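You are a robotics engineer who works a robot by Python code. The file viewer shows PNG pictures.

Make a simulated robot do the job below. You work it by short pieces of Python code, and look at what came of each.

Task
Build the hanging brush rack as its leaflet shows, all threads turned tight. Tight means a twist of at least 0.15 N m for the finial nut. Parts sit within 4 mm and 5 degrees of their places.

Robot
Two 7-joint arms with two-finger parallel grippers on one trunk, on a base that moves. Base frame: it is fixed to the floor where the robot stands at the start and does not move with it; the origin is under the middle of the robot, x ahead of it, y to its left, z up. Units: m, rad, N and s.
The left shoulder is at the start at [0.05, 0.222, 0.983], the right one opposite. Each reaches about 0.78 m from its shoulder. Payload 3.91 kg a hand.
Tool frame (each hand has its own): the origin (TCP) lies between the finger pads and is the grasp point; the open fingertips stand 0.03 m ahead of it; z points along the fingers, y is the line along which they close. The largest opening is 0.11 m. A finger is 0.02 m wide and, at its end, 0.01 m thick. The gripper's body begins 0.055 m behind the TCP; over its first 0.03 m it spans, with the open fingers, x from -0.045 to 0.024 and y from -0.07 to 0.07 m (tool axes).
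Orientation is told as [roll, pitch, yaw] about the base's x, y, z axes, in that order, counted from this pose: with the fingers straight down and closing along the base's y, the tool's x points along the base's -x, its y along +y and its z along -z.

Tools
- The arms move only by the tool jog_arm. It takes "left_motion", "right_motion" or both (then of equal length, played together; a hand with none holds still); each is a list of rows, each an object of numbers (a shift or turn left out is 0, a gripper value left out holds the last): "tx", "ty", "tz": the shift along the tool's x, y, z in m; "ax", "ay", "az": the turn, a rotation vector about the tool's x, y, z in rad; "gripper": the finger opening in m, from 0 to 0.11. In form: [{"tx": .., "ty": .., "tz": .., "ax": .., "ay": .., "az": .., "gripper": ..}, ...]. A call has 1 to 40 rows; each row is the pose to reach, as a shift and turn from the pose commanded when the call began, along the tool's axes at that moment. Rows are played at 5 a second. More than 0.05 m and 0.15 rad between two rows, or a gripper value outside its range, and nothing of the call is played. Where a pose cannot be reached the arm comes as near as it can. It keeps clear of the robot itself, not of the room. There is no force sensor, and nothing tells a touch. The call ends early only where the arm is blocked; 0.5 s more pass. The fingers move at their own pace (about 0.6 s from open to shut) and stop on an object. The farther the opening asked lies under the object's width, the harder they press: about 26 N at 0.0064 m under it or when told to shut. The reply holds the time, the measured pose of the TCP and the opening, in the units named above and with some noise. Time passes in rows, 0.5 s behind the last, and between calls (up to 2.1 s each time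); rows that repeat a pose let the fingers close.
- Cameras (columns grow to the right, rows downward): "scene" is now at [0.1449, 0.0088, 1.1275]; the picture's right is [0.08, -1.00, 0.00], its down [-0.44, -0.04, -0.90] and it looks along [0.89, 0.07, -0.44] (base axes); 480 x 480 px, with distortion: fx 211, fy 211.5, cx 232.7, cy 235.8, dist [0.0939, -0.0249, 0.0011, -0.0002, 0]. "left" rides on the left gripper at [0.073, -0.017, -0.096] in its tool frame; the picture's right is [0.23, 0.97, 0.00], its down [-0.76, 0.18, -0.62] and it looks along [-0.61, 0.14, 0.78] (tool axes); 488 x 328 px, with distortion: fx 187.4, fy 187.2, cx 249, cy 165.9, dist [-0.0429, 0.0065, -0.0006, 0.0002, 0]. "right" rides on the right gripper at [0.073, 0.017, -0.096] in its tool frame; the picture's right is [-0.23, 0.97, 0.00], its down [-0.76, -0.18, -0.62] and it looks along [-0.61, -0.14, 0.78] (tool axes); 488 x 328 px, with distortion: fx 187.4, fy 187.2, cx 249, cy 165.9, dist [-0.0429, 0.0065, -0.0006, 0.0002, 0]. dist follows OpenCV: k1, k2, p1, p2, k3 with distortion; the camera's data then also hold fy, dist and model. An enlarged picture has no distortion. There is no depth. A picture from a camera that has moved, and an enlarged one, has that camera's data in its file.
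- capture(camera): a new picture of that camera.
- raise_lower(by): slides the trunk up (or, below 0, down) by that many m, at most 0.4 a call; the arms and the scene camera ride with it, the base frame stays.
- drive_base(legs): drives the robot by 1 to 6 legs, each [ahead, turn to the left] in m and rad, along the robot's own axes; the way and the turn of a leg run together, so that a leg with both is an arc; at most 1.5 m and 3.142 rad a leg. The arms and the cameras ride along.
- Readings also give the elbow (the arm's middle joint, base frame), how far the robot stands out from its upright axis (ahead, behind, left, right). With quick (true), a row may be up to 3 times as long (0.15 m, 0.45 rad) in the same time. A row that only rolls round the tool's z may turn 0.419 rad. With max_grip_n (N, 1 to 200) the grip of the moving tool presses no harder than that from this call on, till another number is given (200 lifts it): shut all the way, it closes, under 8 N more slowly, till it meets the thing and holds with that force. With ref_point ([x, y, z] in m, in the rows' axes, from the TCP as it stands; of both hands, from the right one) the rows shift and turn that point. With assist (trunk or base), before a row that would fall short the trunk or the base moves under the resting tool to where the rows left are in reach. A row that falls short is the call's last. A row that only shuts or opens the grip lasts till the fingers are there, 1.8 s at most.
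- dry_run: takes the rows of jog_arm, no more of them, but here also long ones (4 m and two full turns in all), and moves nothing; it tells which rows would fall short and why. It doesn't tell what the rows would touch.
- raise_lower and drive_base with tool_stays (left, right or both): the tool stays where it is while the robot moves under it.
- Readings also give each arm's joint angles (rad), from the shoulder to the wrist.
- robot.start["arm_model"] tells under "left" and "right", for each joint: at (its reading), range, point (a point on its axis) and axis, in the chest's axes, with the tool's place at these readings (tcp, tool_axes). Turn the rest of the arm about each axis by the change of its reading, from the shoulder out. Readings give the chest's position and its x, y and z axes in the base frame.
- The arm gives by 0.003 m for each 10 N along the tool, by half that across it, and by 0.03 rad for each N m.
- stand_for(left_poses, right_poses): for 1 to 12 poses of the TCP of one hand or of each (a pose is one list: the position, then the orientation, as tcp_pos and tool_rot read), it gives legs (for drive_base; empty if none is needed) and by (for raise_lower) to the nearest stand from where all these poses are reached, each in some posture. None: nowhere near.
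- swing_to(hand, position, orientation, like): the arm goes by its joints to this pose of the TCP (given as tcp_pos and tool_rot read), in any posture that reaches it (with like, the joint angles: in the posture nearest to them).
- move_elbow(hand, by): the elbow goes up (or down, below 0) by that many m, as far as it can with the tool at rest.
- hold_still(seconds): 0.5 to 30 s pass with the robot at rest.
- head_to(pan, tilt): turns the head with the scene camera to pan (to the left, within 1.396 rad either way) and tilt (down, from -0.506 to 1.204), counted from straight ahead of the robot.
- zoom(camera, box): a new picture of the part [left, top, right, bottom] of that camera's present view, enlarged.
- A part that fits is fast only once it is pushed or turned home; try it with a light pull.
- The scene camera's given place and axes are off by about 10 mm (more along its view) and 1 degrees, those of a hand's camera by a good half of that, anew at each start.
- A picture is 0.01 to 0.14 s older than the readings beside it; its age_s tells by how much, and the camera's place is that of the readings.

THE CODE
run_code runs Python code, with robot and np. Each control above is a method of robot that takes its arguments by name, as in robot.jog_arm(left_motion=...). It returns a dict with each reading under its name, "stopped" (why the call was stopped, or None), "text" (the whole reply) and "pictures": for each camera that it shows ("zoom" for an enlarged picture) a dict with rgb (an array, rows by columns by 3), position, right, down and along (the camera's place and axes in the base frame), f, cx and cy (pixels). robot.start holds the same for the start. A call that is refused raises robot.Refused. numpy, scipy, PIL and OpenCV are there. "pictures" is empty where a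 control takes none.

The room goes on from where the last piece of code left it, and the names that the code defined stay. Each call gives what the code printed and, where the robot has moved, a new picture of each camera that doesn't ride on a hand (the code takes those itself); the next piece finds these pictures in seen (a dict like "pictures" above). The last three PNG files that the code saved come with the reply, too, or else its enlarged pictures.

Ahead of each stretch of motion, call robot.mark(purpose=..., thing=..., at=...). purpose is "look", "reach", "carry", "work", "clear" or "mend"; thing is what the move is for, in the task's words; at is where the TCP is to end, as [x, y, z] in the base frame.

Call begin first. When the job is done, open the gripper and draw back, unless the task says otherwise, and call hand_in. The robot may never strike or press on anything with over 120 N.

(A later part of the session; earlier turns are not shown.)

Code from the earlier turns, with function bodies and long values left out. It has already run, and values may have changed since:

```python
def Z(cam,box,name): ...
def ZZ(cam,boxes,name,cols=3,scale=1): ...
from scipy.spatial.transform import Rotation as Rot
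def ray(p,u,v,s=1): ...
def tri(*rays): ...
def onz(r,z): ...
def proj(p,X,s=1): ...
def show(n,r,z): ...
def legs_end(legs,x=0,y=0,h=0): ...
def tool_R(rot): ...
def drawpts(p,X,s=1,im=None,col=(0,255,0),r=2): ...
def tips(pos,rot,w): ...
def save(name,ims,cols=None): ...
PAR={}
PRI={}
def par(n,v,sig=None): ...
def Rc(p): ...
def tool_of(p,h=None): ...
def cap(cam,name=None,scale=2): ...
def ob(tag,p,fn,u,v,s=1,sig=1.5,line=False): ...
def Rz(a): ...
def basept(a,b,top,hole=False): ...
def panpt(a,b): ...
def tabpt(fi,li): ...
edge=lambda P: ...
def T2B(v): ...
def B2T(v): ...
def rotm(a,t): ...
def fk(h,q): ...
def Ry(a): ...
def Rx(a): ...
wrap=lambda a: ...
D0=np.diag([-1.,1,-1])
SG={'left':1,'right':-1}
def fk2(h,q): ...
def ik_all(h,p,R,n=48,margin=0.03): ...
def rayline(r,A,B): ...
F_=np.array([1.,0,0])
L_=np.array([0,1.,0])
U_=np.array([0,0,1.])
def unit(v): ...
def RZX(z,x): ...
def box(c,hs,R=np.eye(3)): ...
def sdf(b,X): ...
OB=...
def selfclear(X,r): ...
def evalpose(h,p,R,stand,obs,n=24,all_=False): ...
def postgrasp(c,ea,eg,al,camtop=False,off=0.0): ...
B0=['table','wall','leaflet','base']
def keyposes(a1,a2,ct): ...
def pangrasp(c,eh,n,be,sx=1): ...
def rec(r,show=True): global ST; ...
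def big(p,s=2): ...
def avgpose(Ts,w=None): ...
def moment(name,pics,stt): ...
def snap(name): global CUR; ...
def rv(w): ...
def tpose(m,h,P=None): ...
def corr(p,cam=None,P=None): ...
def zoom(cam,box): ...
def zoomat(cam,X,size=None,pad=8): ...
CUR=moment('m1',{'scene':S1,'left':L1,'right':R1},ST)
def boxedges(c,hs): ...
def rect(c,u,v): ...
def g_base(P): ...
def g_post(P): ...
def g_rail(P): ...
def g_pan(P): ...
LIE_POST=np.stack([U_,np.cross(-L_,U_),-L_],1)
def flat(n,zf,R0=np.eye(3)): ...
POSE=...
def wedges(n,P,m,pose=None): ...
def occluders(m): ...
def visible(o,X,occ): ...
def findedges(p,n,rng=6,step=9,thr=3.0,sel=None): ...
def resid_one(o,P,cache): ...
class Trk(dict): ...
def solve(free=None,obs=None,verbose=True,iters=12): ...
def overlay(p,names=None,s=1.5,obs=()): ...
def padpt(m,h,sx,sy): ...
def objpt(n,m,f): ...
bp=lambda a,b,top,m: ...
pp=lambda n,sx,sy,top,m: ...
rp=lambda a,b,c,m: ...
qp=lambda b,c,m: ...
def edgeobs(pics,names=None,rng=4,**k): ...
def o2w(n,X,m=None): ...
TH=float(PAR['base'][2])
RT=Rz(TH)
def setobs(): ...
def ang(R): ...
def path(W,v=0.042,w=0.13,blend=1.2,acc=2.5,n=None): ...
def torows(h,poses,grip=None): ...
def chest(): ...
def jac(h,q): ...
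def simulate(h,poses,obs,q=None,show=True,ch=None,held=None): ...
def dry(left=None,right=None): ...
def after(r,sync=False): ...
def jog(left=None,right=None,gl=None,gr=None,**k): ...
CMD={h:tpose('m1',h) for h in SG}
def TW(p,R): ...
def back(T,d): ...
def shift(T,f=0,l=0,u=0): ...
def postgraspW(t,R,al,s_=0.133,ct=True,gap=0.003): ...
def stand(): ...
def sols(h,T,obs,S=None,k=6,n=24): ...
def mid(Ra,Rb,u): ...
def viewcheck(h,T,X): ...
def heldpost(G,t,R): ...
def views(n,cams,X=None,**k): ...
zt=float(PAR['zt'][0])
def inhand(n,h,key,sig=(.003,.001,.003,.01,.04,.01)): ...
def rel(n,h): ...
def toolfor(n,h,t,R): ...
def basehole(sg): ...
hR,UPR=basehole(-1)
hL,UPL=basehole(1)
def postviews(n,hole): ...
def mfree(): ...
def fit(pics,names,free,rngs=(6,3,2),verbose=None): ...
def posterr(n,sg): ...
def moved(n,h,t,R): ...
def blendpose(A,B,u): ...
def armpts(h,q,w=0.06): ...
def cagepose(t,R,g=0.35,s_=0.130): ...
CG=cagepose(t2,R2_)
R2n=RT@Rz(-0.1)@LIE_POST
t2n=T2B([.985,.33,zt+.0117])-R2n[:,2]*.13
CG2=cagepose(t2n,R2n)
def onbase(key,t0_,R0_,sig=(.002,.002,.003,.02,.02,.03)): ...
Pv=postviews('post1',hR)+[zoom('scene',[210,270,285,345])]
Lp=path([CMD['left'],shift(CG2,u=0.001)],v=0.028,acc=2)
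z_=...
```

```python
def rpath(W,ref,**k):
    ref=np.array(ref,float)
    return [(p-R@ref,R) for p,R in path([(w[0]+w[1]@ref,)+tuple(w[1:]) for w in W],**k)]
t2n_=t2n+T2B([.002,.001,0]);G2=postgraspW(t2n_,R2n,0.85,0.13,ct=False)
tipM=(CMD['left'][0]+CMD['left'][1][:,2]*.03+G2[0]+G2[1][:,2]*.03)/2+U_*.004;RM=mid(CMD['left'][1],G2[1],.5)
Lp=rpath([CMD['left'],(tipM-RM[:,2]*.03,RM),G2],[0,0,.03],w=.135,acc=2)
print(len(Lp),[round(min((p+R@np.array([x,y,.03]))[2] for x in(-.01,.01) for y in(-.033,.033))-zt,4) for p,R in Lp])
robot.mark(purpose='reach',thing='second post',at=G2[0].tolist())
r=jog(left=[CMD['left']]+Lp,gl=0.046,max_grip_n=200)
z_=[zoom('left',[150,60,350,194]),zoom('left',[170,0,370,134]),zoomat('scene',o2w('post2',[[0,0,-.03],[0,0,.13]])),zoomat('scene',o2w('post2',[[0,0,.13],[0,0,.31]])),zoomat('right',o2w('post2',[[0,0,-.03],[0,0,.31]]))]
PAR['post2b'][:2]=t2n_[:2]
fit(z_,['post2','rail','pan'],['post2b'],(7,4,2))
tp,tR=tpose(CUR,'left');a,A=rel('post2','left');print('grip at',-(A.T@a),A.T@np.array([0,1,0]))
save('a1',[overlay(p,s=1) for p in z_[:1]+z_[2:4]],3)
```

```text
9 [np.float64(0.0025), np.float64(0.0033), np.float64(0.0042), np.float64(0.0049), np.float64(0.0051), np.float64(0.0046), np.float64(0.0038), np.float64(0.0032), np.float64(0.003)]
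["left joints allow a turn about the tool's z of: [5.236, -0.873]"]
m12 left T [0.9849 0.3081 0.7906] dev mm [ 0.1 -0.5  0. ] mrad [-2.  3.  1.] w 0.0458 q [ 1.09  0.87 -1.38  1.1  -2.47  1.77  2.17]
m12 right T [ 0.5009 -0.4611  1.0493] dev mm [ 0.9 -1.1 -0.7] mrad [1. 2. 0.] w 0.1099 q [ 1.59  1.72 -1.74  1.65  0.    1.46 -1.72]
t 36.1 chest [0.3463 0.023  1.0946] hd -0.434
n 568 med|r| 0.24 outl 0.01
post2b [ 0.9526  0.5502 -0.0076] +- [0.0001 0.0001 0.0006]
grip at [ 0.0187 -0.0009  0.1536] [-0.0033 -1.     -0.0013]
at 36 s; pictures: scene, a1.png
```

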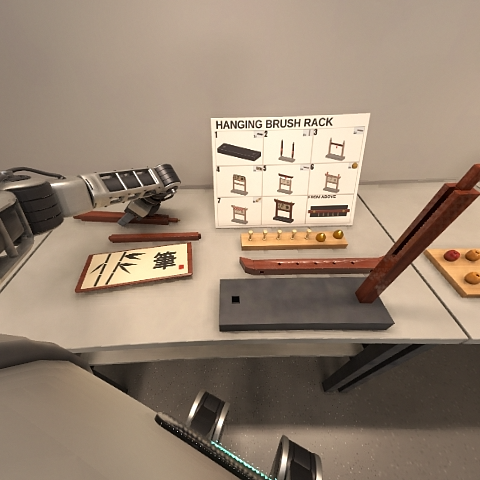

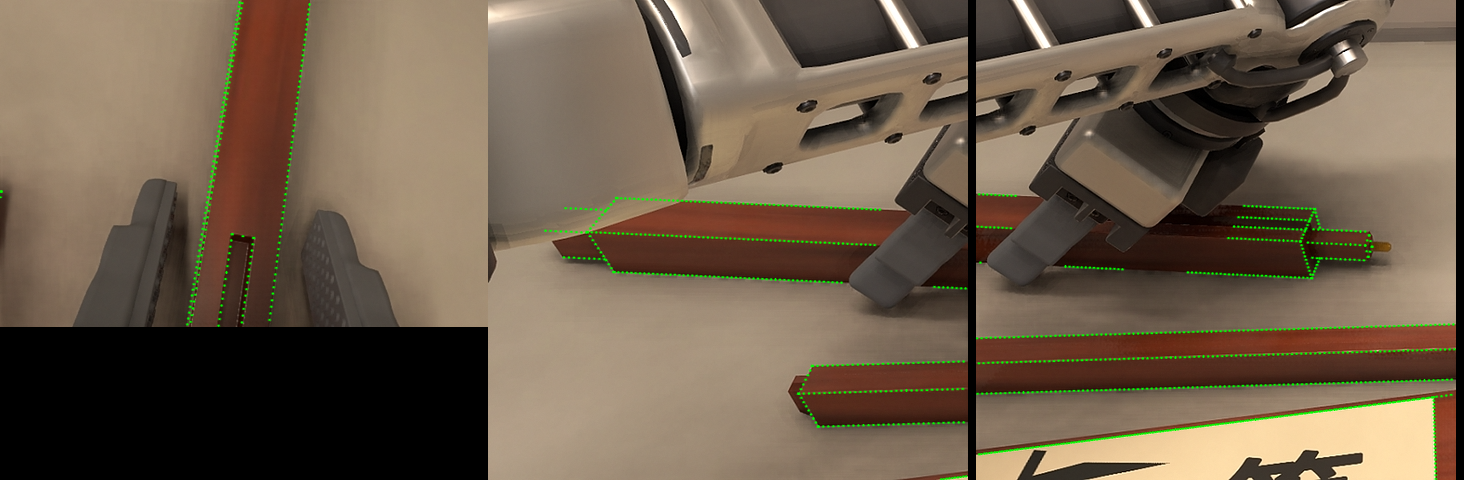

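```python
r=jog(left=[CMD['left']],gl=0.0)
PAR['post2b'][:2]+= (T2B([-0.0009,0,0]))[:2]*0
inhand('post2','left','h2',(.003,.0015,.003,.01,.04,.01))
a,A=rel('post2','left');PAR['h2'][1]=-(a+A[:,2]*.13)[1];PRI['h2'][0][1]=PAR['h2'][1]
a,A=rel('post2','left');HP=(np.array([a+A[:,2]*s_ for s_ in np.linspace(-.018,.30,12)]),np.r_[np.full(11,0.0117),.006])
def heldself(h,q,held):
    p,R,S,E,W,R3,R4=fk2(h,q);X=held[0]@R.T+p;d=9
    for A_,B_,r_ in((S,E,.05),(E,W,.038)):
        u=B_-A_;t=np.clip((X-A_)@u/(u@u),0,1);d=min(d,(np.linalg.norm(X-A_-t[:,None]*u,axis=1)-held[1]-r_).min())
    return min(d,selfclear(np.r_[X[:1],X],np.r_[0,held[1]]))
HL=toolfor('post2','left',hL+U_*.036,UPL);G=CMD['left']
def carry2(p1,yaw1,p2,yaw2,u1=.3,u2=.72):
    R0_=G[1];tw=Rot.from_matrix(R0_.T@HL[1]).as_rotvec()
    if tw[2]<0: tw=tw*(1-2*np.pi/np.linalg.norm(tw))
    Ru=lambda u,y:Rz(y)@R0_@rv(tw*u)
    return path([G,(G[0]+T2B([-.005,0,.07]),Ru(.04,0),.8),(T2B(p1),Ru(u1,yaw1)),(T2B(p2),Ru(u2,yaw2)),(shift(HL,l=.01,u=.04)[0],Ru(.98,0)),(*HL,.5)],w=.143)
for args in[([.92,.27,.97],0,[.78,.12,1.02],0),([.90,.27,.97],-.4,[.80,.12,1.02],-.4),([.88,.30,.98],-.3,[.78,.15,1.03],-.3)]:
    Cp=carry2(*args);o=simulate('left',Cp,B0+['holder','postR'],held=HP,show=False)
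    print(len(Cp),'held-self',np.round([heldself('left',x[0],HP) for x in o][::2],3),'\n env',np.round([x[3] for x in o][::2],3),'\n q6',np.round([x[0][5] for x in o][::2],2),o[-1][0].round(2),max(x[1] for x in o));dry(left=Cp)
```

```text
["left joints allow a turn about the tool's z of: [5.236, -0.873]"]
m13 left T [0.985  0.3083 0.7904] dev mm [ 0.3 -0.3 -0.2] mrad [ 0. -4.  1.] w 0.0237 q [ 1.09  0.87 -1.38  1.11 -2.47  1.77  2.18]
m13 right T [ 0.5007 -0.4612  1.0493] dev mm [ 0.7 -1.2 -0.7] mrad [2. 2. 1.] w 0.1099 q [ 1.59  1.72 -1.74  1.65  0.    1.46 -1.72]
t 36.6 chest [0.3461 0.0229 1.0946] hd -0.434
27 held-self [0.096 0.096 0.094 0.09  0.084 0.077 0.069 0.06  0.05  0.037 0.024 0.01  0.003 0.003] 
 env [0.007 0.053 0.088 0.1   0.117 0.126 0.119 0.114 0.106 0.096 0.079 0.043 0.02  0.006] 
 q6 [1.78 1.89 1.99 2.01 2.01 2.01 2.01 2.01 2.01 2.01 2.01 2.01 1.99 1.97] [ 1.96  0.17 -1.88  1.73 -1.    1.97  0.33] 0.00019026933657648372
dry: every row is in reach
28 held-self [0.096 0.096 0.095 0.091 0.083 0.073 0.064 0.055 0.041 0.026 0.015 0.009 0.004 0.003] 
 env [0.007 0.052 0.09  0.112 0.105 0.108 0.124 0.127 0.117 0.105 0.095 0.065 0.034 0.01 ] 
 q6 [1.78 1.88 1.95 1.98 2.   2.01 2.01 2.01 2.01 2.01 2.01 2.01 2.01 1.98] [ 1.95  0.17 -1.88  1.73 -1.    1.98  0.33] 0.00019182525598143707
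dry: every row is in reach
28 held-self [0.096 0.096 0.095 0.09  0.083 0.074 0.065 0.056 0.043 0.029 0.02  0.013 0.005 0.004] 
 env [0.007 0.052 0.093 0.119 0.129 0.138 0.145 0.135 0.125 0.115 0.101 0.064 0.034 0.01 ] 
 q6 [1.78 1.88 1.96 2.   2.01 2.01 2.01 2.01 2.01 2.01 2.   1.99 1.99 1.96] [ 1.97  0.17 -1.9   1.73 -0.99  1.96  0.32] 0.00019226543210415503
dry: every row is in reach
at 37 s; pictures: scene
```

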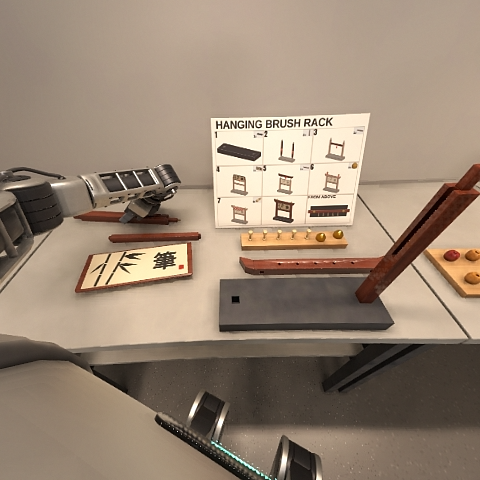

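```python
for cz in(1.095,1.16,1.22):
  for dh in(0,-0.2):
    S=list(stand());S[3]=cz;S[2]+=dh;res=evalpose('left',B2T(HL[0]),RT.T@HL[1],S,B0+['postR'],72,True)
    res=[x for x in res if x[3][5]>0 and abs(x[3][6])<1.5];res.sort(key=lambda x:x[3][5])
    print(cz,dh)
    for x in res[::2]: print('   ',x[3].round(2),round(heldself('left',x[3],HP),3),'elbow z',round(fk2('left',x[3])[3][2]+cz,3))
```

```text
1.095 0
    [ 2.5  -0.22 -2.49  1.73 -0.49  1.49 -0.18] 0.052 elbow z 1.315
    [ 2.41 -0.12 -2.39  1.73 -0.61  1.56 -0.07] 0.043 elbow z 1.304
    [ 2.31 -0.03 -2.28  1.73 -0.71  1.65  0.04] 0.032 elbow z 1.287
    [ 2.21  0.05 -2.17  1.73 -0.81  1.74  0.14] 0.022 elbow z 1.264
    [ 2.1   0.11 -2.04  1.73 -0.9   1.84  0.23] 0.012 elbow z 1.237
    [ 1.98  0.16 -1.91  1.73 -0.99  1.95  0.31] 0.004 elbow z 1.206
1.095 -0.2
    [ 2.48  0.04 -2.51  1.93 -0.58  1.49  0.01] 0.05 elbow z 1.321
    [ 2.39  0.15 -2.4   1.93 -0.68  1.57  0.13] 0.042 elbow z 1.302
    [ 2.29  0.25 -2.27  1.93 -0.77  1.67  0.24] 0.033 elbow z 1.278
    [ 2.17  0.33 -2.14  1.93 -0.85  1.78  0.34] 0.026 elbow z 1.248
    [ 2.04  0.4  -1.99  1.93 -0.93  1.89  0.44] 0.02 elbow z 1.215
1.16 0
    [ 2.33 -0.27 -2.53  1.73 -0.56  1.37 -0.1 ] 0.063 elbow z 1.344
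    [ 2.25 -0.17 -2.43  1.73 -0.69  1.45  0.01] 0.055 elbow z 1.331
    [ 2.16 -0.07 -2.33  1.73 -0.81  1.54  0.11] 0.046 elbow z 1.312
    [ 2.06  0.01 -2.22  1.73 -0.92  1.64  0.2 ] 0.036 elbow z 1.289
    [ 1.95  0.09 -2.09  1.73 -1.02  1.75  0.28] 0.026 elbow z 1.261
    [ 1.83  0.14 -1.97  1.73 -1.11  1.87  0.34] 0.016 elbow z 1.229
1.16 -0.2
    [ 2.27  0.06 -2.49  1.93 -0.73  1.4   0.16] 0.061 elbow z 1.339
    [ 2.18  0.17 -2.37  1.93 -0.84  1.5   0.26] 0.053 elbow z 1.316
    [ 2.07  0.27 -2.25  1.93 -0.94  1.62  0.35] 0.044 elbow z 1.288
    [ 1.95  0.35 -2.11  1.93 -1.03  1.74  0.43] 0.036 elbow z 1.256
    [ 1.81  0.41 -1.95  1.93 -1.11  1.86  0.51] 0.028 elbow z 1.22
1.22 0
    [ 2.12 -0.25 -2.53  1.68 -0.71  1.32  0.03] 0.068 elbow z 1.355
    [ 2.04 -0.15 -2.43  1.68 -0.84  1.41  0.13] 0.06 elbow z 1.339
    [ 1.95 -0.06 -2.32  1.68 -0.97  1.51  0.21] 0.051 elbow z 1.317
    [ 1.85  0.02 -2.2   1.68 -1.08  1.63  0.28] 0.041 elbow z 1.292
    [ 1.74  0.09 -2.08  1.68 -1.19  1.75  0.33] 0.03 elbow z 1.262
    [ 1.63  0.15 -1.95  1.68 -1.29  1.87  0.38] 0.019 elbow z 1.23
1.22 -0.2
    [ 2.09  0.03 -2.52  1.88 -0.84  1.31  0.23] 0.07 elbow z 1.355
    [ 2.01  0.14 -2.41  1.88 -0.96  1.42  0.32] 0.062 elbow z 1.332
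    [ 1.91  0.24 -2.28  1.88 -1.06  1.54  0.4 ] 0.054 elbow z 1.304
    [ 1.79  0.32 -2.15  1.88 -1.16  1.67  0.46] 0.045 elbow z 1.272
    [ 1.66  0.39 -1.99  1.88 -1.25  1.8   0.51] 0.035 elbow z 1.237
    [ 1.52  0.44 -1.83  1.88 -1.34  1.94  0.55] 0.026 elbow z 1.2
at 37 s; pictures: none, as the robot has not moved
```

```python
def jointpath(h,qa,qb,obs,held=None,ch=None,n=11):
    c,Rch=ch or chest()
    for u in np.linspace(0,1,n):
        q=qa+(qb-qa)*u;X,r=armpts(h,q);sc=selfclear(X,r);Xw=(X@Rch.T+c)@RT;p,R=fk2(h,q)[:2]
        cl={k:(sdf(OB[k],Xw)-r).min() for k in obs};cl['self']=sc
        if held is not None:
            Xh=((held[0]@R.T+p)@Rch.T+c)@RT;cl.update({'H'+k:(sdf(OB[k],Xh)-held[1]).min() for k in obs});cl['Hself']=heldself(h,q,held)
        ks=sorted(cl,key=cl.get)[:2];print(round(u,1),B2T(Rch@p+c).round(3),[(k,round(float(cl[k]),3)) for k in ks])
def nearest(h,T,like,ch=None):
    c,Rch=ch or chest();S=ik_all(h,Rch.T@(T[0]-c),Rch.T@T[1],180)
    return min(S,key=lambda q:np.linalg.norm(q-like))
c,Rch=chest();ch2=(c+U_*.11,Rch)
HL2=shift(HL,u=.03,f=.0,l=.0)
qb=nearest('left',HL2,np.array([2.0,-.06,-2.3,1.7,-.95,1.53,.2]),ch2);print(qb)
jointpath('left',np.array(ST['left_joint angles']),qb,B0+['holder','postR'],HP,ch2)
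def rpy(R): return Rot.from_matrix(R@D0).as_euler('xyz').tolist()
print(rpy(HL2[1]))
```

```text
[ 2.0619 -0.0263 -2.2732  1.7228 -0.8991  1.5775  0.1799]
0.0 [0.984 0.309 0.9  ] [('leaflet', 0.086), ('Hself', 0.096)]
0.1 [0.982 0.222 0.9  ] [('leaflet', 0.04), ('Hleaflet', 0.058)]
0.2 [0.967 0.142 0.909] [('leaflet', 0.014), ('Hleaflet', 0.061)]
0.3 [0.94  0.073 0.923] [('leaflet', 0.018), ('Hleaflet', 0.039)]
0.4 [0.905 0.018 0.939] [('Hleaflet', 0.001), ('leaflet', 0.033)]
0.5 [ 0.864 -0.023  0.955] [('Hleaflet', -0.005), ('Htable', 0.054)]
0.6 [ 0.821 -0.048  0.97 ] [('Hleaflet', 0.026), ('Hholder', 0.031)]
0.7 [ 0.779 -0.059  0.982] [('Hholder', 0.031), ('Htable', 0.055)]
0.8 [ 0.742 -0.058  0.993] [('Hbase', 0.053), ('Htable', 0.056)]
0.9 [ 0.709 -0.047  1.003] [('Hbase', 0.027), ('Hself', 0.048)]
1.0 [ 0.683 -0.028  1.013] [('Hbase', 0.036), ('Hself', 0.043)]
[-0.0007653684221139434, -0.7202770806114173, 1.6657692475810122]
at 37 s; pictures: none, as the robot has not moved
```

```python
q0=np.array(ST['left_joint angles']);Gu=shift(CMD['left'],u=.11)
S_=[q for q in ik_all('left',Rch.T@(Gu[0]-ch2[0]),Rch.T@Gu[1],48) if q[5]>0 and q[2]<-1.3 and abs(q[6]-2.2)<1]
def carry3(G,p1,yaw1,p2,yaw2,u1=.3,u2=.7):
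    R0_=G[1];tw=Rot.from_matrix(R0_.T@HL[1]).as_rotvec()
    if tw[2]<0: tw=tw*(1-2*np.pi/np.linalg.norm(tw))
    Ru=lambda u,y:Rz(y)@R0_@rv(tw*u)
    return path([G,(T2B(p1),Ru(u1,yaw1)),(T2B(p2),Ru(u2,yaw2)),(shift(HL,l=.01,u=.04)[0],Ru(.98,0)),(*HL,.5)],w=.143)
Cp=carry3(Gu,[.91,.24,.96],0,[.78,.10,1.02],0)
for q in sorted(S_,key=lambda q:-q[2]):
    o=simulate('left',Cp,B0+['holder','postR'],held=HP,show=False,q=q,ch=ch2)
    print(q.round(2),'dz',round(fk2('left',q)[3][2]-fk2('left',q0)[3][2],3),'->',o[-1][0].round(2),round(min(heldself('left',x[0],HP) for x in o),3),round(min(x[3] for x in o[:-3]),3),max(x[1] for x in o)<1e-3)
```

```text
[ 1.08  0.87 -1.35  1.11 -2.49  1.77  2.17] dz -0.002 -> [ 1.58  0.18 -1.84  1.7  -1.33  1.98  0.41] 0.01 0.034 True
[ 1.18  0.87 -1.55  1.11 -2.37  1.73  2.22] dz 0.015 -> [ 1.58  0.18 -1.84  1.7  -1.33  1.98  0.41] 0.01 0.034 True
[ 1.29  0.87 -1.74  1.11 -2.25  1.68  2.27] dz 0.031 -> [ 1.58  0.18 -1.84  1.7  -1.33  1.98  0.41] 0.01 0.034 True
[ 1.39  0.85 -1.93  1.11 -2.13  1.62  2.31] dz 0.047 -> [ 1.59  0.18 -1.85  1.7  -1.32  1.96  0.4 ] 0.011 0.034 True
[ 1.48  0.82 -2.11  1.11 -2.02  1.56  2.34] dz 0.063 -> [ 1.63  0.17 -1.89  1.7  -1.29  1.93  0.39] 0.014 0.034 True
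[ 1.56  0.78 -2.28  1.11 -1.91  1.49  2.37] dz 0.077 -> [ 1.68  0.15 -1.95  1.7  -1.25  1.87  0.37] 0.019 0.034 True
[ 1.63  0.74 -2.43  1.11 -1.8   1.43  2.39] dz 0.09 -> [ 1.73  0.13 -2.01  1.7  -1.2   1.82  0.35] 0.023 0.034 True
at 37 s; pictures: none, as the robot has not moved
```

```python
robot.mark(purpose='carry',thing='second post',at=HL[0].tolist())
z0=ST['chest position'][2]
r=robot.raise_lower(by=0.11);rec(r,False)
for h in SG: CMD[h]=shift(CMD[h],u=0.11)
r=robot.move_elbow(hand='left',by=0.085);after(r)
print(r['text'][:300])
z_=[zoom('left',[150,60,350,194]),zoomat('scene',o2w('post2',[[0,0,-.03],[0,0,.31]])),zoomat('right',o2w('post2',[[0,0,-.03],[0,0,.31]]))]
fit(z_,['post2','rail','pan'],['h2'],(5,3,2))
save('a1',[overlay(p,s=1) for p in z_],3)
```

```text
m14 left T [0.985  0.3077 0.8993] dev mm [ 0.2 -0.9 -1.3] mrad [-4. -2.  0.] w 0.0236 q [ 1.59  0.75 -2.37  1.1  -1.84  1.44  2.39]
m14 right T [ 0.5011 -0.4614  1.1579] dev mm [ 1.1 -1.4 -2.1] mrad [0. 1. 1.] w 0.1099 q [ 1.6   1.72 -1.76  1.64  0.    1.46 -1.73]
t 40.5 chest [0.3464 0.0225 1.2081] hd -0.434
clock: 40.5
left_tcp_pos: [0.9521, 0.396, 0.8992]
left_tool_rot: [0.004, 0.846, -1.575]
left_width: 0.0236
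left_joint angles: [1.592, 0.75, -2.374, 1.1, -1.845, 1.443, 2.389]
left_elbow: [0.7417, 0.3515, 1.1988]
right_tcp_pos: [0.5408, -0.4133, 1.1577]
right_tool_rot: [-0.679, 1.57, -2.779]
right_wi
n 338 med|r| 0.23 outl 0.0
h2 [ 0.0004  0.0009  0.0012 -0.0145  0.0021 -0.0163] +- [0.0003 0.0001 0.0005 0.0031 0.0012 0.0037]
at 40 s; pictures: scene, a1.png
```

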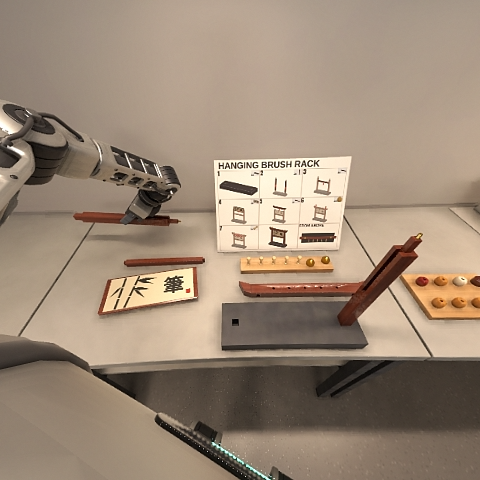

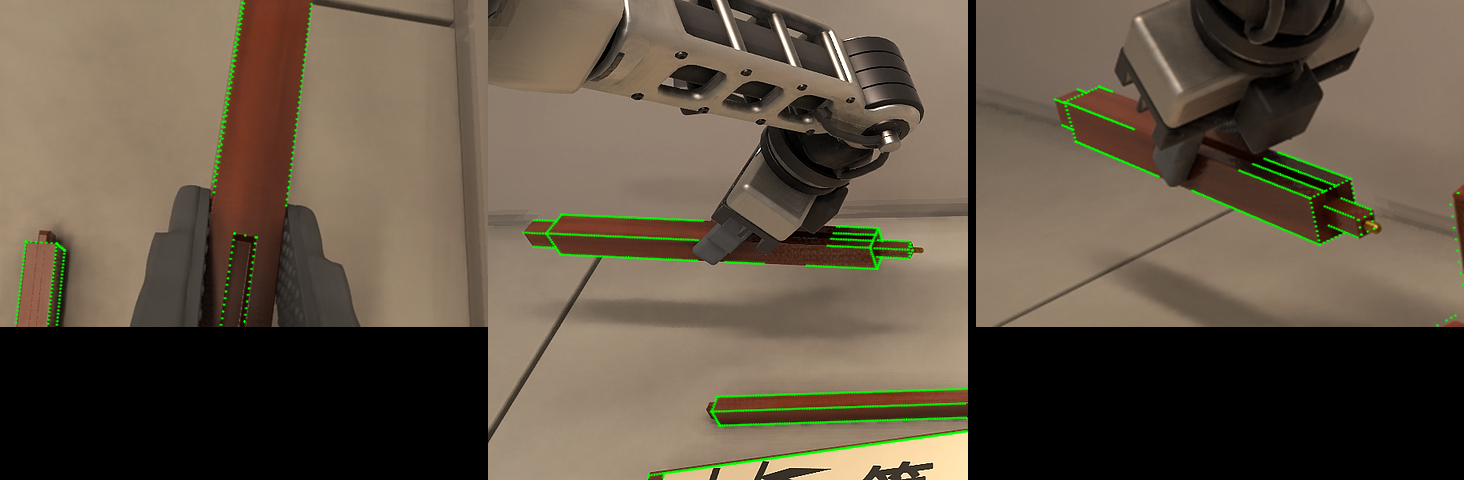

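```python
PAR['h2'][[3,5]]=0;PRI['h2'][1][:]=(.003,.0015,.003,.005,.04,.005)
HL=toolfor('post2','left',hL+U_*.036,UPL)
Cp=carry3(CMD['left'],[.91,.24,.96],0,[.78,.10,1.025],0)
o=simulate('left',Cp,B0+['holder','postR'],held=HP,show=False);print(len(Cp),round(min(heldself('left',x[0],HP) for x in o),3),round(min(x[3] for x in o[:-3]),3))
tx=robot.dry_run(left_motion=torows('left',Cp))['text'];print(tx)
if tx=='every row is in reach':
    r=jog(left=Cp)
    Pv=postviews('post2',hL)
    save('a1',[overlay(p,s=1) for p in Pv],3)
```

```text
26 0.022 0.035
every row is in reach
["left joints allow a turn about the tool's z of: [3.316, -2.967]"]
m15 left T [ 0.6813 -0.0294  0.9825] dev mm [-0.9 -0.6 -1.3] mrad [-1.  3.  1.] w 0.0236 q [ 1.76  0.1  -2.05  1.7  -1.17  1.78  0.34]
m15 right T [ 0.501  -0.4613  1.1588] dev mm [ 1.  -1.3 -1.2] mrad [0. 1. 0.] w 0.1099 q [ 1.53  1.72 -1.69  1.65  0.01  1.46 -1.73]
t 45.9 chest [0.3465 0.0233 1.2066] hd -0.434
at 46 s; pictures: scene, a1.png
```

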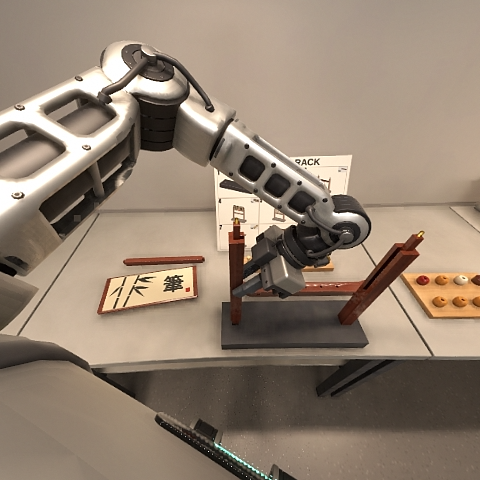

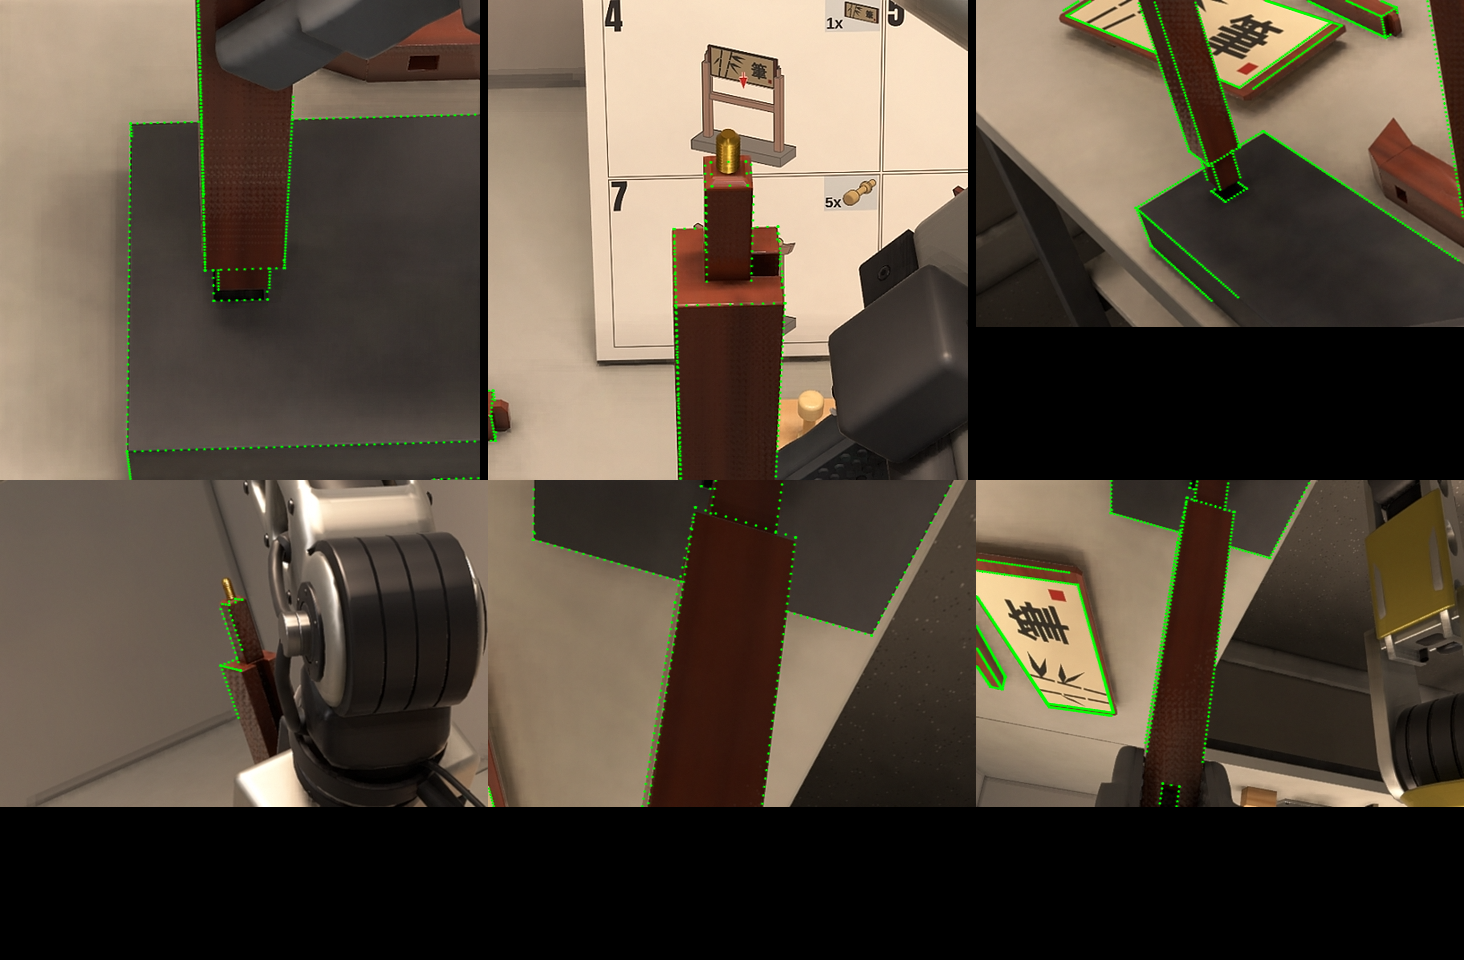

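```python
Pv+=[zoomat('scene',[hR+U_*.03],60),zoomat('scene',[hR+U_*.27],70),zoomat('right',[hL+U_*.012],45)]
E15=fit(Pv,['post2','base','post1','pan'],['h2']);posterr('post2',1)
print([PAR[k] for k in mfree()])
```

```text
n 1105 med|r| 0.27 outl 0.01
h2 [0.     0.0011 0.0009 0.0027 0.0012 0.002 ] +- [0.0001 0.0001 0.0002 0.0013 0.0007 0.0015]
tip-hole mm [-1.6  -0.47  9.54] shoulder [-1.57 -0.46 35.23] rot mrad [-0.3  1.  -2.6]
[array([-0.0003,  0.0001,  0.0001,  0.0002, -0.0014, -0.0001]), array([-0.0005,  0.0002,  0.0001,  0.0011, -0.0007,  0.0006]), array([-0.0001, -0.0002,  0.0001,  0.0003, -0.    , -0.0003])]
at 46 s; pictures: 271_zoom.png, 272_zoom.png, 273_zoom.png
```

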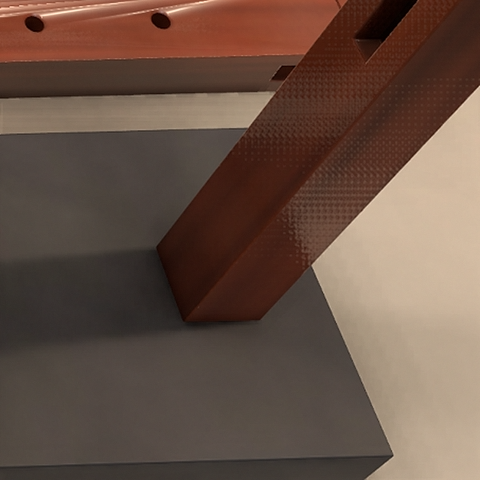

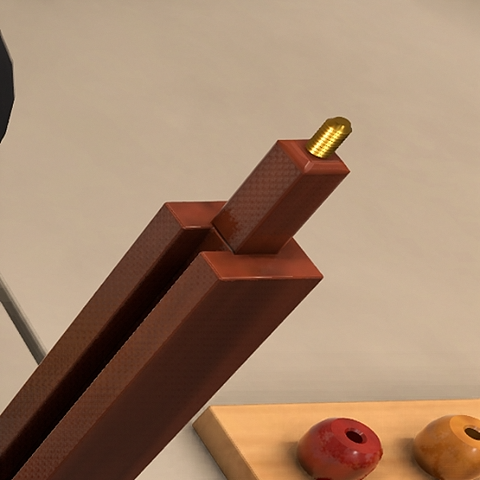

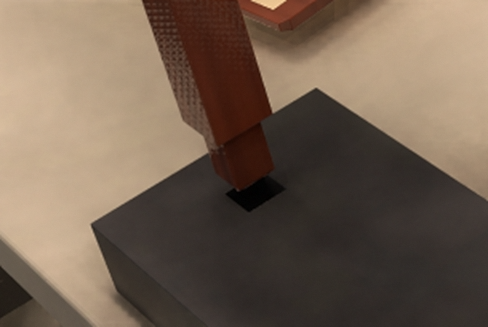

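```python
A=moved('post2','left',hL+U_*0.0352,UPL);A=shift(blendpose(CMD['left'],A,0.7),u=-.004)
r=jog(left=[A,shift(A,u=-.004),shift(A,u=-.008),shift(A,u=-.011)])
Pv=postviews('post2',hL)+[zoomat('scene',[hR+U_*.03],60)];fit(Pv,['post2','base','post1'],['h2']);posterr('post2',1)
save('a1',[overlay(Pv[0],s=1),overlay(Pv[2],s=1.4)])
```

```text
["left joints allow a turn about the tool's z of: [3.316, -2.967]"]
m16 left T [ 0.6825 -0.0291  0.9685] dev mm [-0.7 -0.6 -0.4] mrad [-2.  3. -1.] w 0.0236 q [ 1.73  0.1  -2.07  1.68 -1.2   1.76  0.34]
m16 right T [ 0.5009 -0.4612  1.1588] dev mm [ 0.9 -1.2 -1.2] mrad [1. 2. 0.] w 0.1099 q [ 1.53  1.72 -1.69  1.65  0.01  1.46 -1.73]
t 47.1 chest [0.3464 0.0234 1.2066] hd -0.434
n 713 med|r| 0.29 outl 0.0
h2 [0.0002 0.001  0.0008 0.0014 0.0002 0.0012] +- [0.0001 0.0001 0.0003 0.0014 0.0009 0.0016]
tip-hole mm [ 0.22 -0.24 -4.89] shoulder [ 0.24 -0.24 20.79] rot mrad [-0.3  0.5 -0.7]
at 47 s; pictures: scene, a1.png
```

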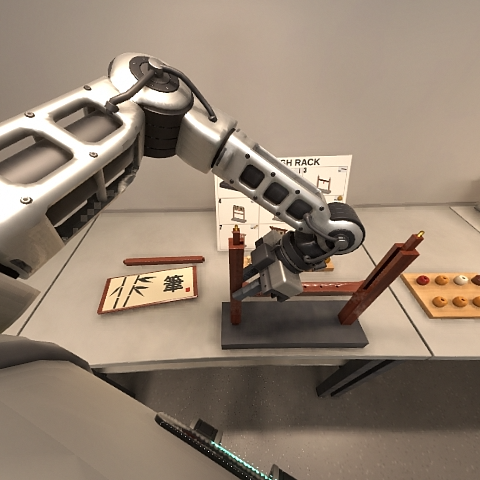

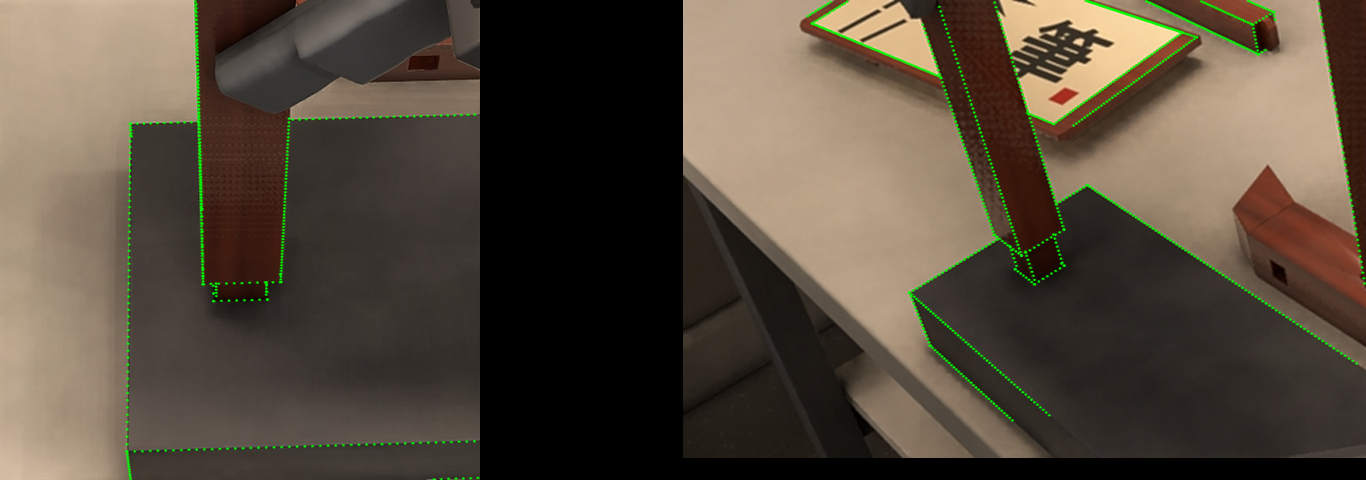

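```python
A=CMD['left']
robot.mark(purpose='work',thing='second post',at=shift(A,u=-.021)[0].tolist())
r=jog(left=[shift(A,u=-u) for u in(.004,.010,.016,.021,.0245)])
Pv=postviews('post2',hL)+[zoomat('scene',[hR+U_*.03],60),zoomat('scene',[hR+U_*.27],70)];fit(Pv,['post2','base','post1'],['h2']);posterr('post2',1)
save('a1',[overlay(Pv[0],s=1),overlay(Pv[2],s=1.4)])
```

```text
["left joints allow a turn about the tool's z of: [3.316, -2.967]"]
m17 left T [ 0.6827 -0.0297  0.9488] dev mm [-0.5 -1.3  4.4] mrad [1. 1. 0.] w 0.0236 q [ 1.7   0.07 -2.1   1.65 -1.22  1.73  0.33]
m17 right T [ 0.5005 -0.4612  1.159 ] dev mm [ 0.5 -1.2 -1. ] mrad [-0.  0. -1.] w 0.1099 q [ 1.53  1.72 -1.69  1.65  0.01  1.46 -1.72]
t 48.4 chest [0.3454 0.0223 1.2042] hd -0.434
n 813 med|r| 0.31 outl 0.0
h2 [0.0002 0.0011 0.0012 0.0025 0.0005 0.0011] +- [0.0001 0.0001 0.0002 0.0014 0.0009 0.0017]
tip-hole mm [  0.13  -0.22 -25.23] shoulder [ 0.09 -0.29  0.45] rot mrad [ 3.  -1.6 -0.4]
at 48 s; pictures: scene, a1.png
```

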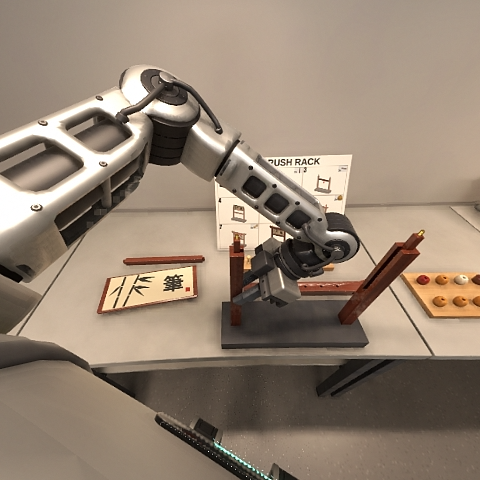

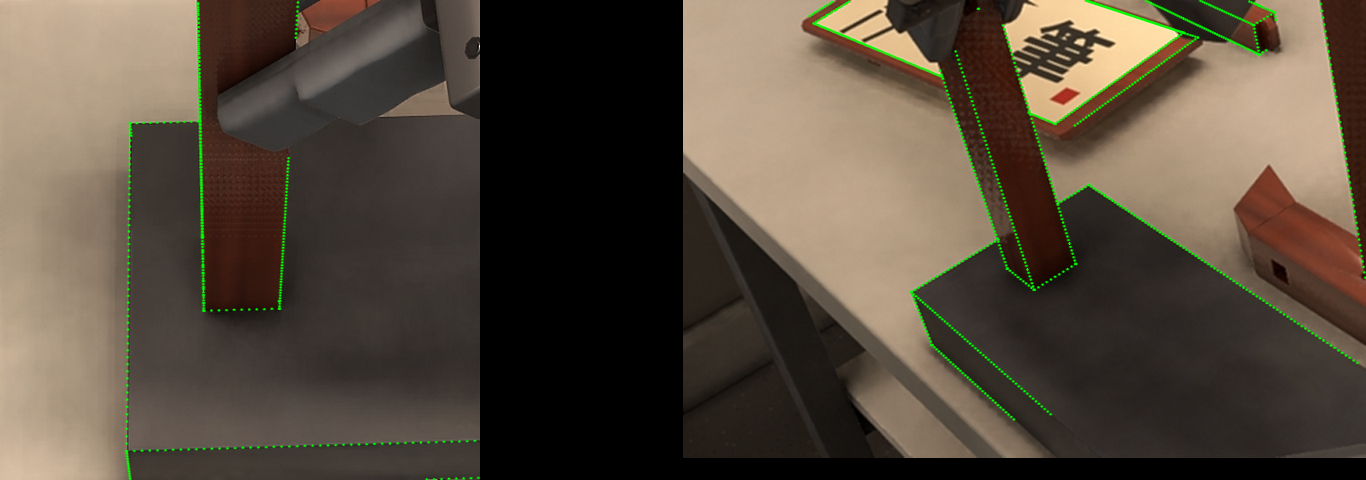

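```python
robot.mark(purpose='clear',thing='second post',at=back(CMD['left'],.05)[0].tolist())
r=jog(left=[shift(CMD['left'],u=.0035)],gl=0.048)
POSE['post2']=onbase('sL',lambda P:[0,P['based'][3],P['based'][2]],np.stack([-L_,F_,U_],1))
Pv=postviews('post2',hL)+[zoomat('scene',[hR+U_*.03],60),zoomat('scene',[hR+U_*.27],70),zoomat('right',[hR+U_*.27],80)];fit(Pv,['post2','base','post1'],['sL','sR'])
tr,Rr=POSE['rail'](PAR,CUR);GR=(tr+U_*(0.033-PAR['raild'][2])+Rr[:,1]*0.003,RZX(-U_,-Rr[:,1]))
C=CMD['left'];RK2=B0+['holder','postL','postR']
o1=(C[0]+T2B([0,-.035,.03]),C[1])
Lp=path([C,(*o1,.6),(T2B([.70,-.085,1.08]),mid(C[1],GR[1],.55)),(T2B([.77,-.03,1.13]),mid(C[1],GR[1],.9)),(T2B([.86,.15,1.03]),GR[1]),shift(GR,u=.08),(*shift(GR,u=.022),.6)],v=.045)
print(len(Lp));o=simulate('left',Lp,RK2);dry(left=Lp)
Lp2=path([C,(*o1,.6),(T2B([.75,-.07,1.03]),mid(C[1],GR[1],.3)),(T2B([.82,.03,1.03]),mid(C[1],GR[1],.6)),(T2B([.88,.19,.93]),GR[1]),shift(GR,u=.08),(*shift(GR,u=.022),.6)],v=.045)
print(len(Lp2));o=simulate('left',Lp2,RK2);dry(left=Lp2);save('a1',overlay(Pv[1],s=1))
```

```text
["left joints allow a turn about the tool's z of: [3.316, -2.967]"]
m18 left T [ 0.6825 -0.0304  0.9472] dev mm [-0.7 -1.9 -0.6] mrad [1. 1. 0.] w 0.0476 q [ 1.7   0.07 -2.1   1.65 -1.22  1.73  0.33]
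m18 right T [ 0.5009 -0.4614  1.1587] dev mm [ 0.9 -1.4 -1.3] mrad [1. 2. 1.] w 0.1099 q [ 1.53  1.72 -1.69  1.65  0.01  1.46 -1.72]
t 49.1 chest [0.3459 0.0222 1.2041] hd -0.434
n 901 med|r| 0.32 outl 0.0
sL [ 0.     -0.      0.0004  0.0002 -0.0005  0.0003] +- [0.0001 0.0001 0.0001 0.0007 0.0006 0.0023]
sR [-0.0001  0.0002  0.0002 -0.0004  0.001  -0.0149] +- [0.0001 0.0001 0.0001 0.0008 0.0007 0.0028]
21
l 0 [ 1.71  0.08 -2.09  1.65 -1.21  1.73  0.33]  postL 0.025 elb [0.76 0.08 1.24]
l 4 [ 1.89  0.17 -1.9   1.68 -1.15  1.73  0.28]  postR 0.056 elb [0.76 0.11 1.29]
l 8 [ 2.    0.67 -1.79  1.86 -1.23  1.62  0.01]  postL 0.068 elb [0.76 0.26 1.3 ]
l 12 [ 1.9   1.12 -1.9   1.9  -1.45  1.51 -0.38]  leaflet 0.138 elb [0.72 0.38 1.24]
l 16 [ 1.63  1.2  -2.04  1.67 -1.59  1.16 -0.66]  leaflet 0.101 elb [0.71 0.4  1.2 ]
l 20 [ 1.44  1.1  -2.08  1.48 -1.58  0.94 -0.73]  leaflet 0.089 elb [0.73 0.37 1.17]
dry: every row is in reach
17
l 0 [ 1.71  0.08 -2.1   1.65 -1.21  1.73  0.32]  postL 0.025 elb [0.76 0.08 1.24]
l 3 [ 1.81  0.13 -2.01  1.58 -1.2   1.76  0.2 ]  postL 0.049 elb [0.76 0.1  1.27]
l 5 [ 1.88  0.38 -1.99  1.67 -1.28  1.68  0.05]  postL 0.025 elb [0.77 0.17 1.28]
l 6 [ 1.9   0.53 -2.    1.73 -1.34  1.62 -0.03]  postL 0.047 elb [0.77 0.22 1.28]
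l 9 [ 1.86  0.97 -2.08  1.84 -1.52  1.41 -0.31]  leaflet 0.11 elb [0.74 0.34 1.25]
l 12 [ 1.7   1.17 -2.14  1.68 -1.57  1.13 -0.64]  leaflet 0.099 elb [0.72 0.39 1.21]
l 15 [ 1.52  1.09 -2.17  1.49 -1.54  0.92 -0.73]  leaflet 0.09 elb [0.73 0.37 1.18]
l 16 [ 1.5   1.08 -2.17  1.48 -1.54  0.91 -0.73]  leaflet 0.089 elb [0.73 0.37 1.18]
dry: every row is in reach
at 49 s; pictures: scene, a1.png
```

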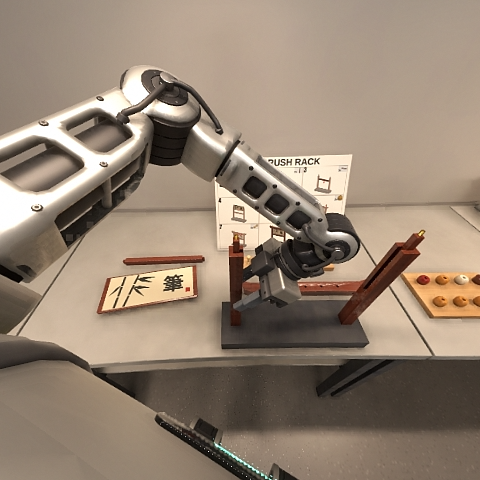

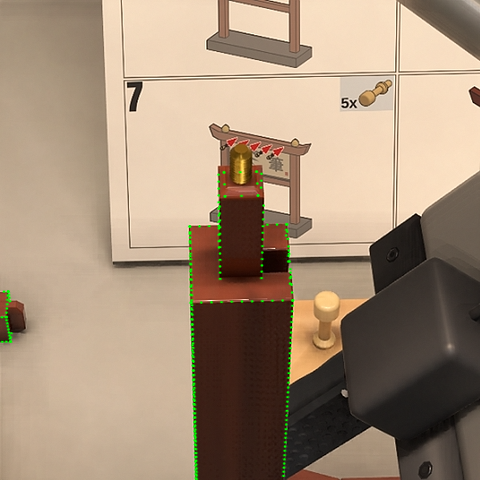

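```python
robot.mark(purpose='reach',thing='rail',at=GR[0].tolist())
r=jog(left=Lp,gl={8:0.038})
z_=[zoom('left',[150,20,400,188]),zoomat('scene',o2w('rail',[[0,-.13,0],[0,.13,0]])),zoomat('right',o2w('rail',[[0,-.13,0],[0,.13,0]]))]
save('a1',[overlay(p,s=1) for p in z_],3)
```

```text
["left joints allow a turn about the tool's z of: [2.269, -3.665]"]
m19 left T [0.8995 0.2158 0.8158] dev mm [ 1.2 -1.   0.5] mrad [ 3.  1. -2.] w 0.0378 q [ 1.42  1.09 -2.06  1.47 -1.58  0.95 -0.73]
m19 right T [ 0.5009 -0.4611  1.159 ] dev mm [ 0.9 -1.1 -1. ] mrad [ 0.  2. -0.] w 0.1099 q [ 1.53  1.72 -1.69  1.65  0.01  1.46 -1.73]
t 53.8 chest [0.3459 0.0235 1.2073] hd -0.434
at 54 s; pictures: scene, a1.png
```

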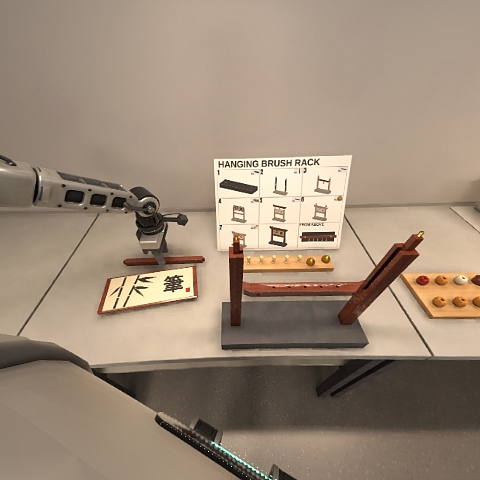

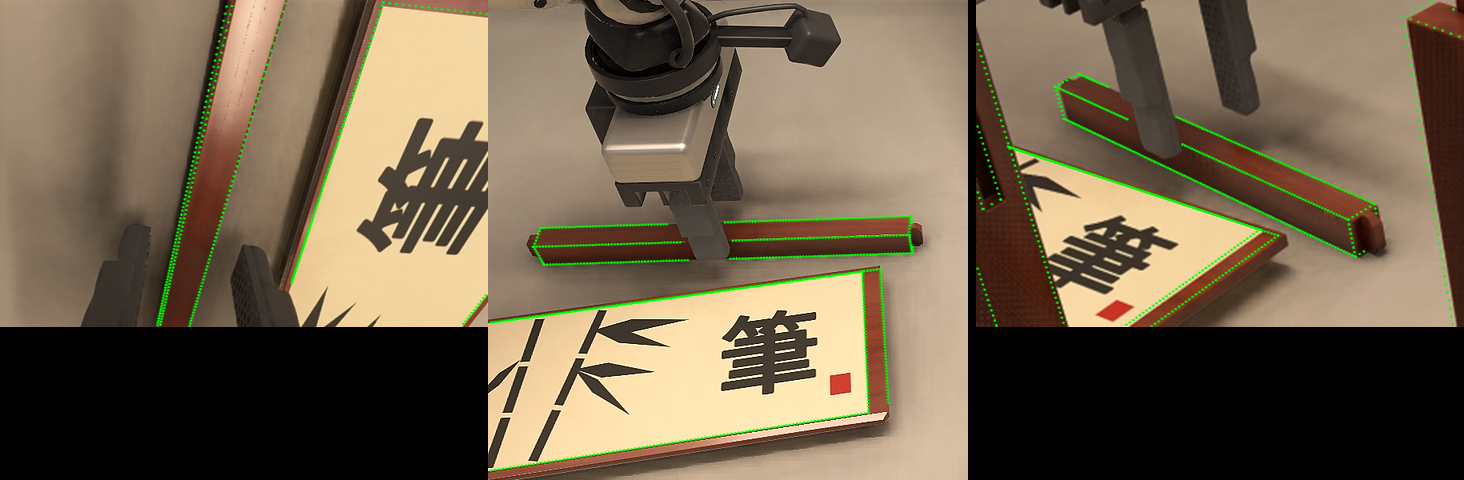

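```python
Lp=path([CMD['left'],shift(GR,f=-.0005)],v=.012,acc=1)
r=jog(left=Lp+[Lp[-1]],gl={-1:0.0})
inhand('rail','left','h3',(.003,.0015,.002,.004,.03,.004))
z_=[zoom('left',[150,20,400,188]),zoomat('scene',o2w('rail',[[0,-.13,0],[0,0,0]])),zoomat('scene',o2w('rail',[[0,.13,0],[0,0,0]])),zoomat('right',o2w('rail',[[0,-.13,0],[0,.13,0]]))]
fit(z_,['rail','pan'],['h3'],(5,3,2))
def rackpose(z):
    t,R=POSE['base'](PAR,CUR);return t+U_*(PAR['based'][2]+z),R
a,A=rel('rail','left');HP=(np.array([a+A[:,1]*s_ for s_ in np.linspace(-.122,.122,11)]),np.full(11,0.0105))
RH=toolfor('rail','left',*rackpose(0.313+0.0097));C=CMD['left']
Cp=path([C,(*shift(C,u=.06),.7),(T2B([.86,.19,1.05]),C[1]),(T2B([.76,.02,1.185]),RH[1]),shift(RH,u=.04),(*RH,.5)],v=.045)
print(len(Cp));o=simulate('left',Cp,RK2,held=HP);dry(left=Cp)
o=simulate('left',path([RH,shift(RH,u=-.175)]),RK2,q=o[-1][0])
save('a1',[overlay(p,s=1) for p in z_[1:]],3)
```

```text
["left joints allow a turn about the tool's z of: [2.269, -3.665]"]
m20 left T [0.8981 0.2159 0.793 ] dev mm [ 0.3 -0.9 -0.3] mrad [-3.  0. -2.] w 0.0152 q [ 1.36  1.06 -2.06  1.42 -1.58  0.89 -0.74]
m20 right T [ 0.5009 -0.461   1.159 ] dev mm [ 0.9 -1.  -1. ] mrad [0. 2. 0.] w 0.1099 q [ 1.53  1.72 -1.69  1.65  0.01  1.46 -1.73]
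t 55.3 chest [0.3459 0.0236 1.2073] hd -0.434
n 361 med|r| 0.16 outl 0.0
h3 [-0.      0.0005 -0.0001  0.0043 -0.0001  0.0009] +- [0.0005 0.0001 0.0004 0.0032 0.0014 0.0011]
20
l 0 [ 1.38  1.07 -2.06  1.44 -1.58  0.91 -0.73]  table 0.006 elb [0.73 0.37 1.17]
l 4 [ 1.69  1.26 -1.99  1.75 -1.59  1.26 -0.64]  leaflet 0.09 elb [0.7  0.41 1.21]
l 8 [ 1.97  1.2  -1.82  1.95 -1.39  1.63 -0.39]  postL 0.131 elb [0.7  0.4  1.25]
l 12 [ 2.1   0.78 -1.68  1.92 -1.12  1.69  0.01]  postL 0.072 elb [0.74 0.3  1.32]
l 16 [ 2.08  0.3  -1.66  1.7  -1.08  1.58  0.24]  postL 0.036 elb [0.74 0.16 1.35]
l 19 [ 2.03  0.23 -1.69  1.69 -1.12  1.51  0.27]  postR 0.006 elb [0.74 0.14 1.34]
dry: every row is in reach
l 0 [ 2.02  0.23 -1.7   1.7  -1.13  1.5   0.28]  self 0.12 elb [0.75 0.14 1.33]
l 1 [ 1.99  0.23 -1.73  1.73 -1.17  1.45  0.3 ]  postR 0.104 elb [0.75 0.14 1.32]
l 2 [ 1.93  0.23 -1.78  1.76 -1.24  1.38  0.32]  postR 0.07 elb [0.76 0.13 1.31]
l 3 [ 1.87  0.22 -1.84  1.78 -1.31  1.31  0.34]  postR 0.039 elb [0.76 0.13 1.29]
l 4 [ 1.81  0.2  -1.9   1.78 -1.38  1.25  0.36]  postR 0.023 elb [0.76 0.12 1.27]
l 5 [ 1.77  0.19 -1.94  1.77 -1.43  1.21  0.37]  postR 0.023 elb [0.76 0.12 1.26]
l 6 [ 1.76  0.18 -1.95  1.76 -1.44  1.2   0.38]  postR 0.023 elb [0.76 0.12 1.26]
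at 55 s; pictures: scene, a1.png
```

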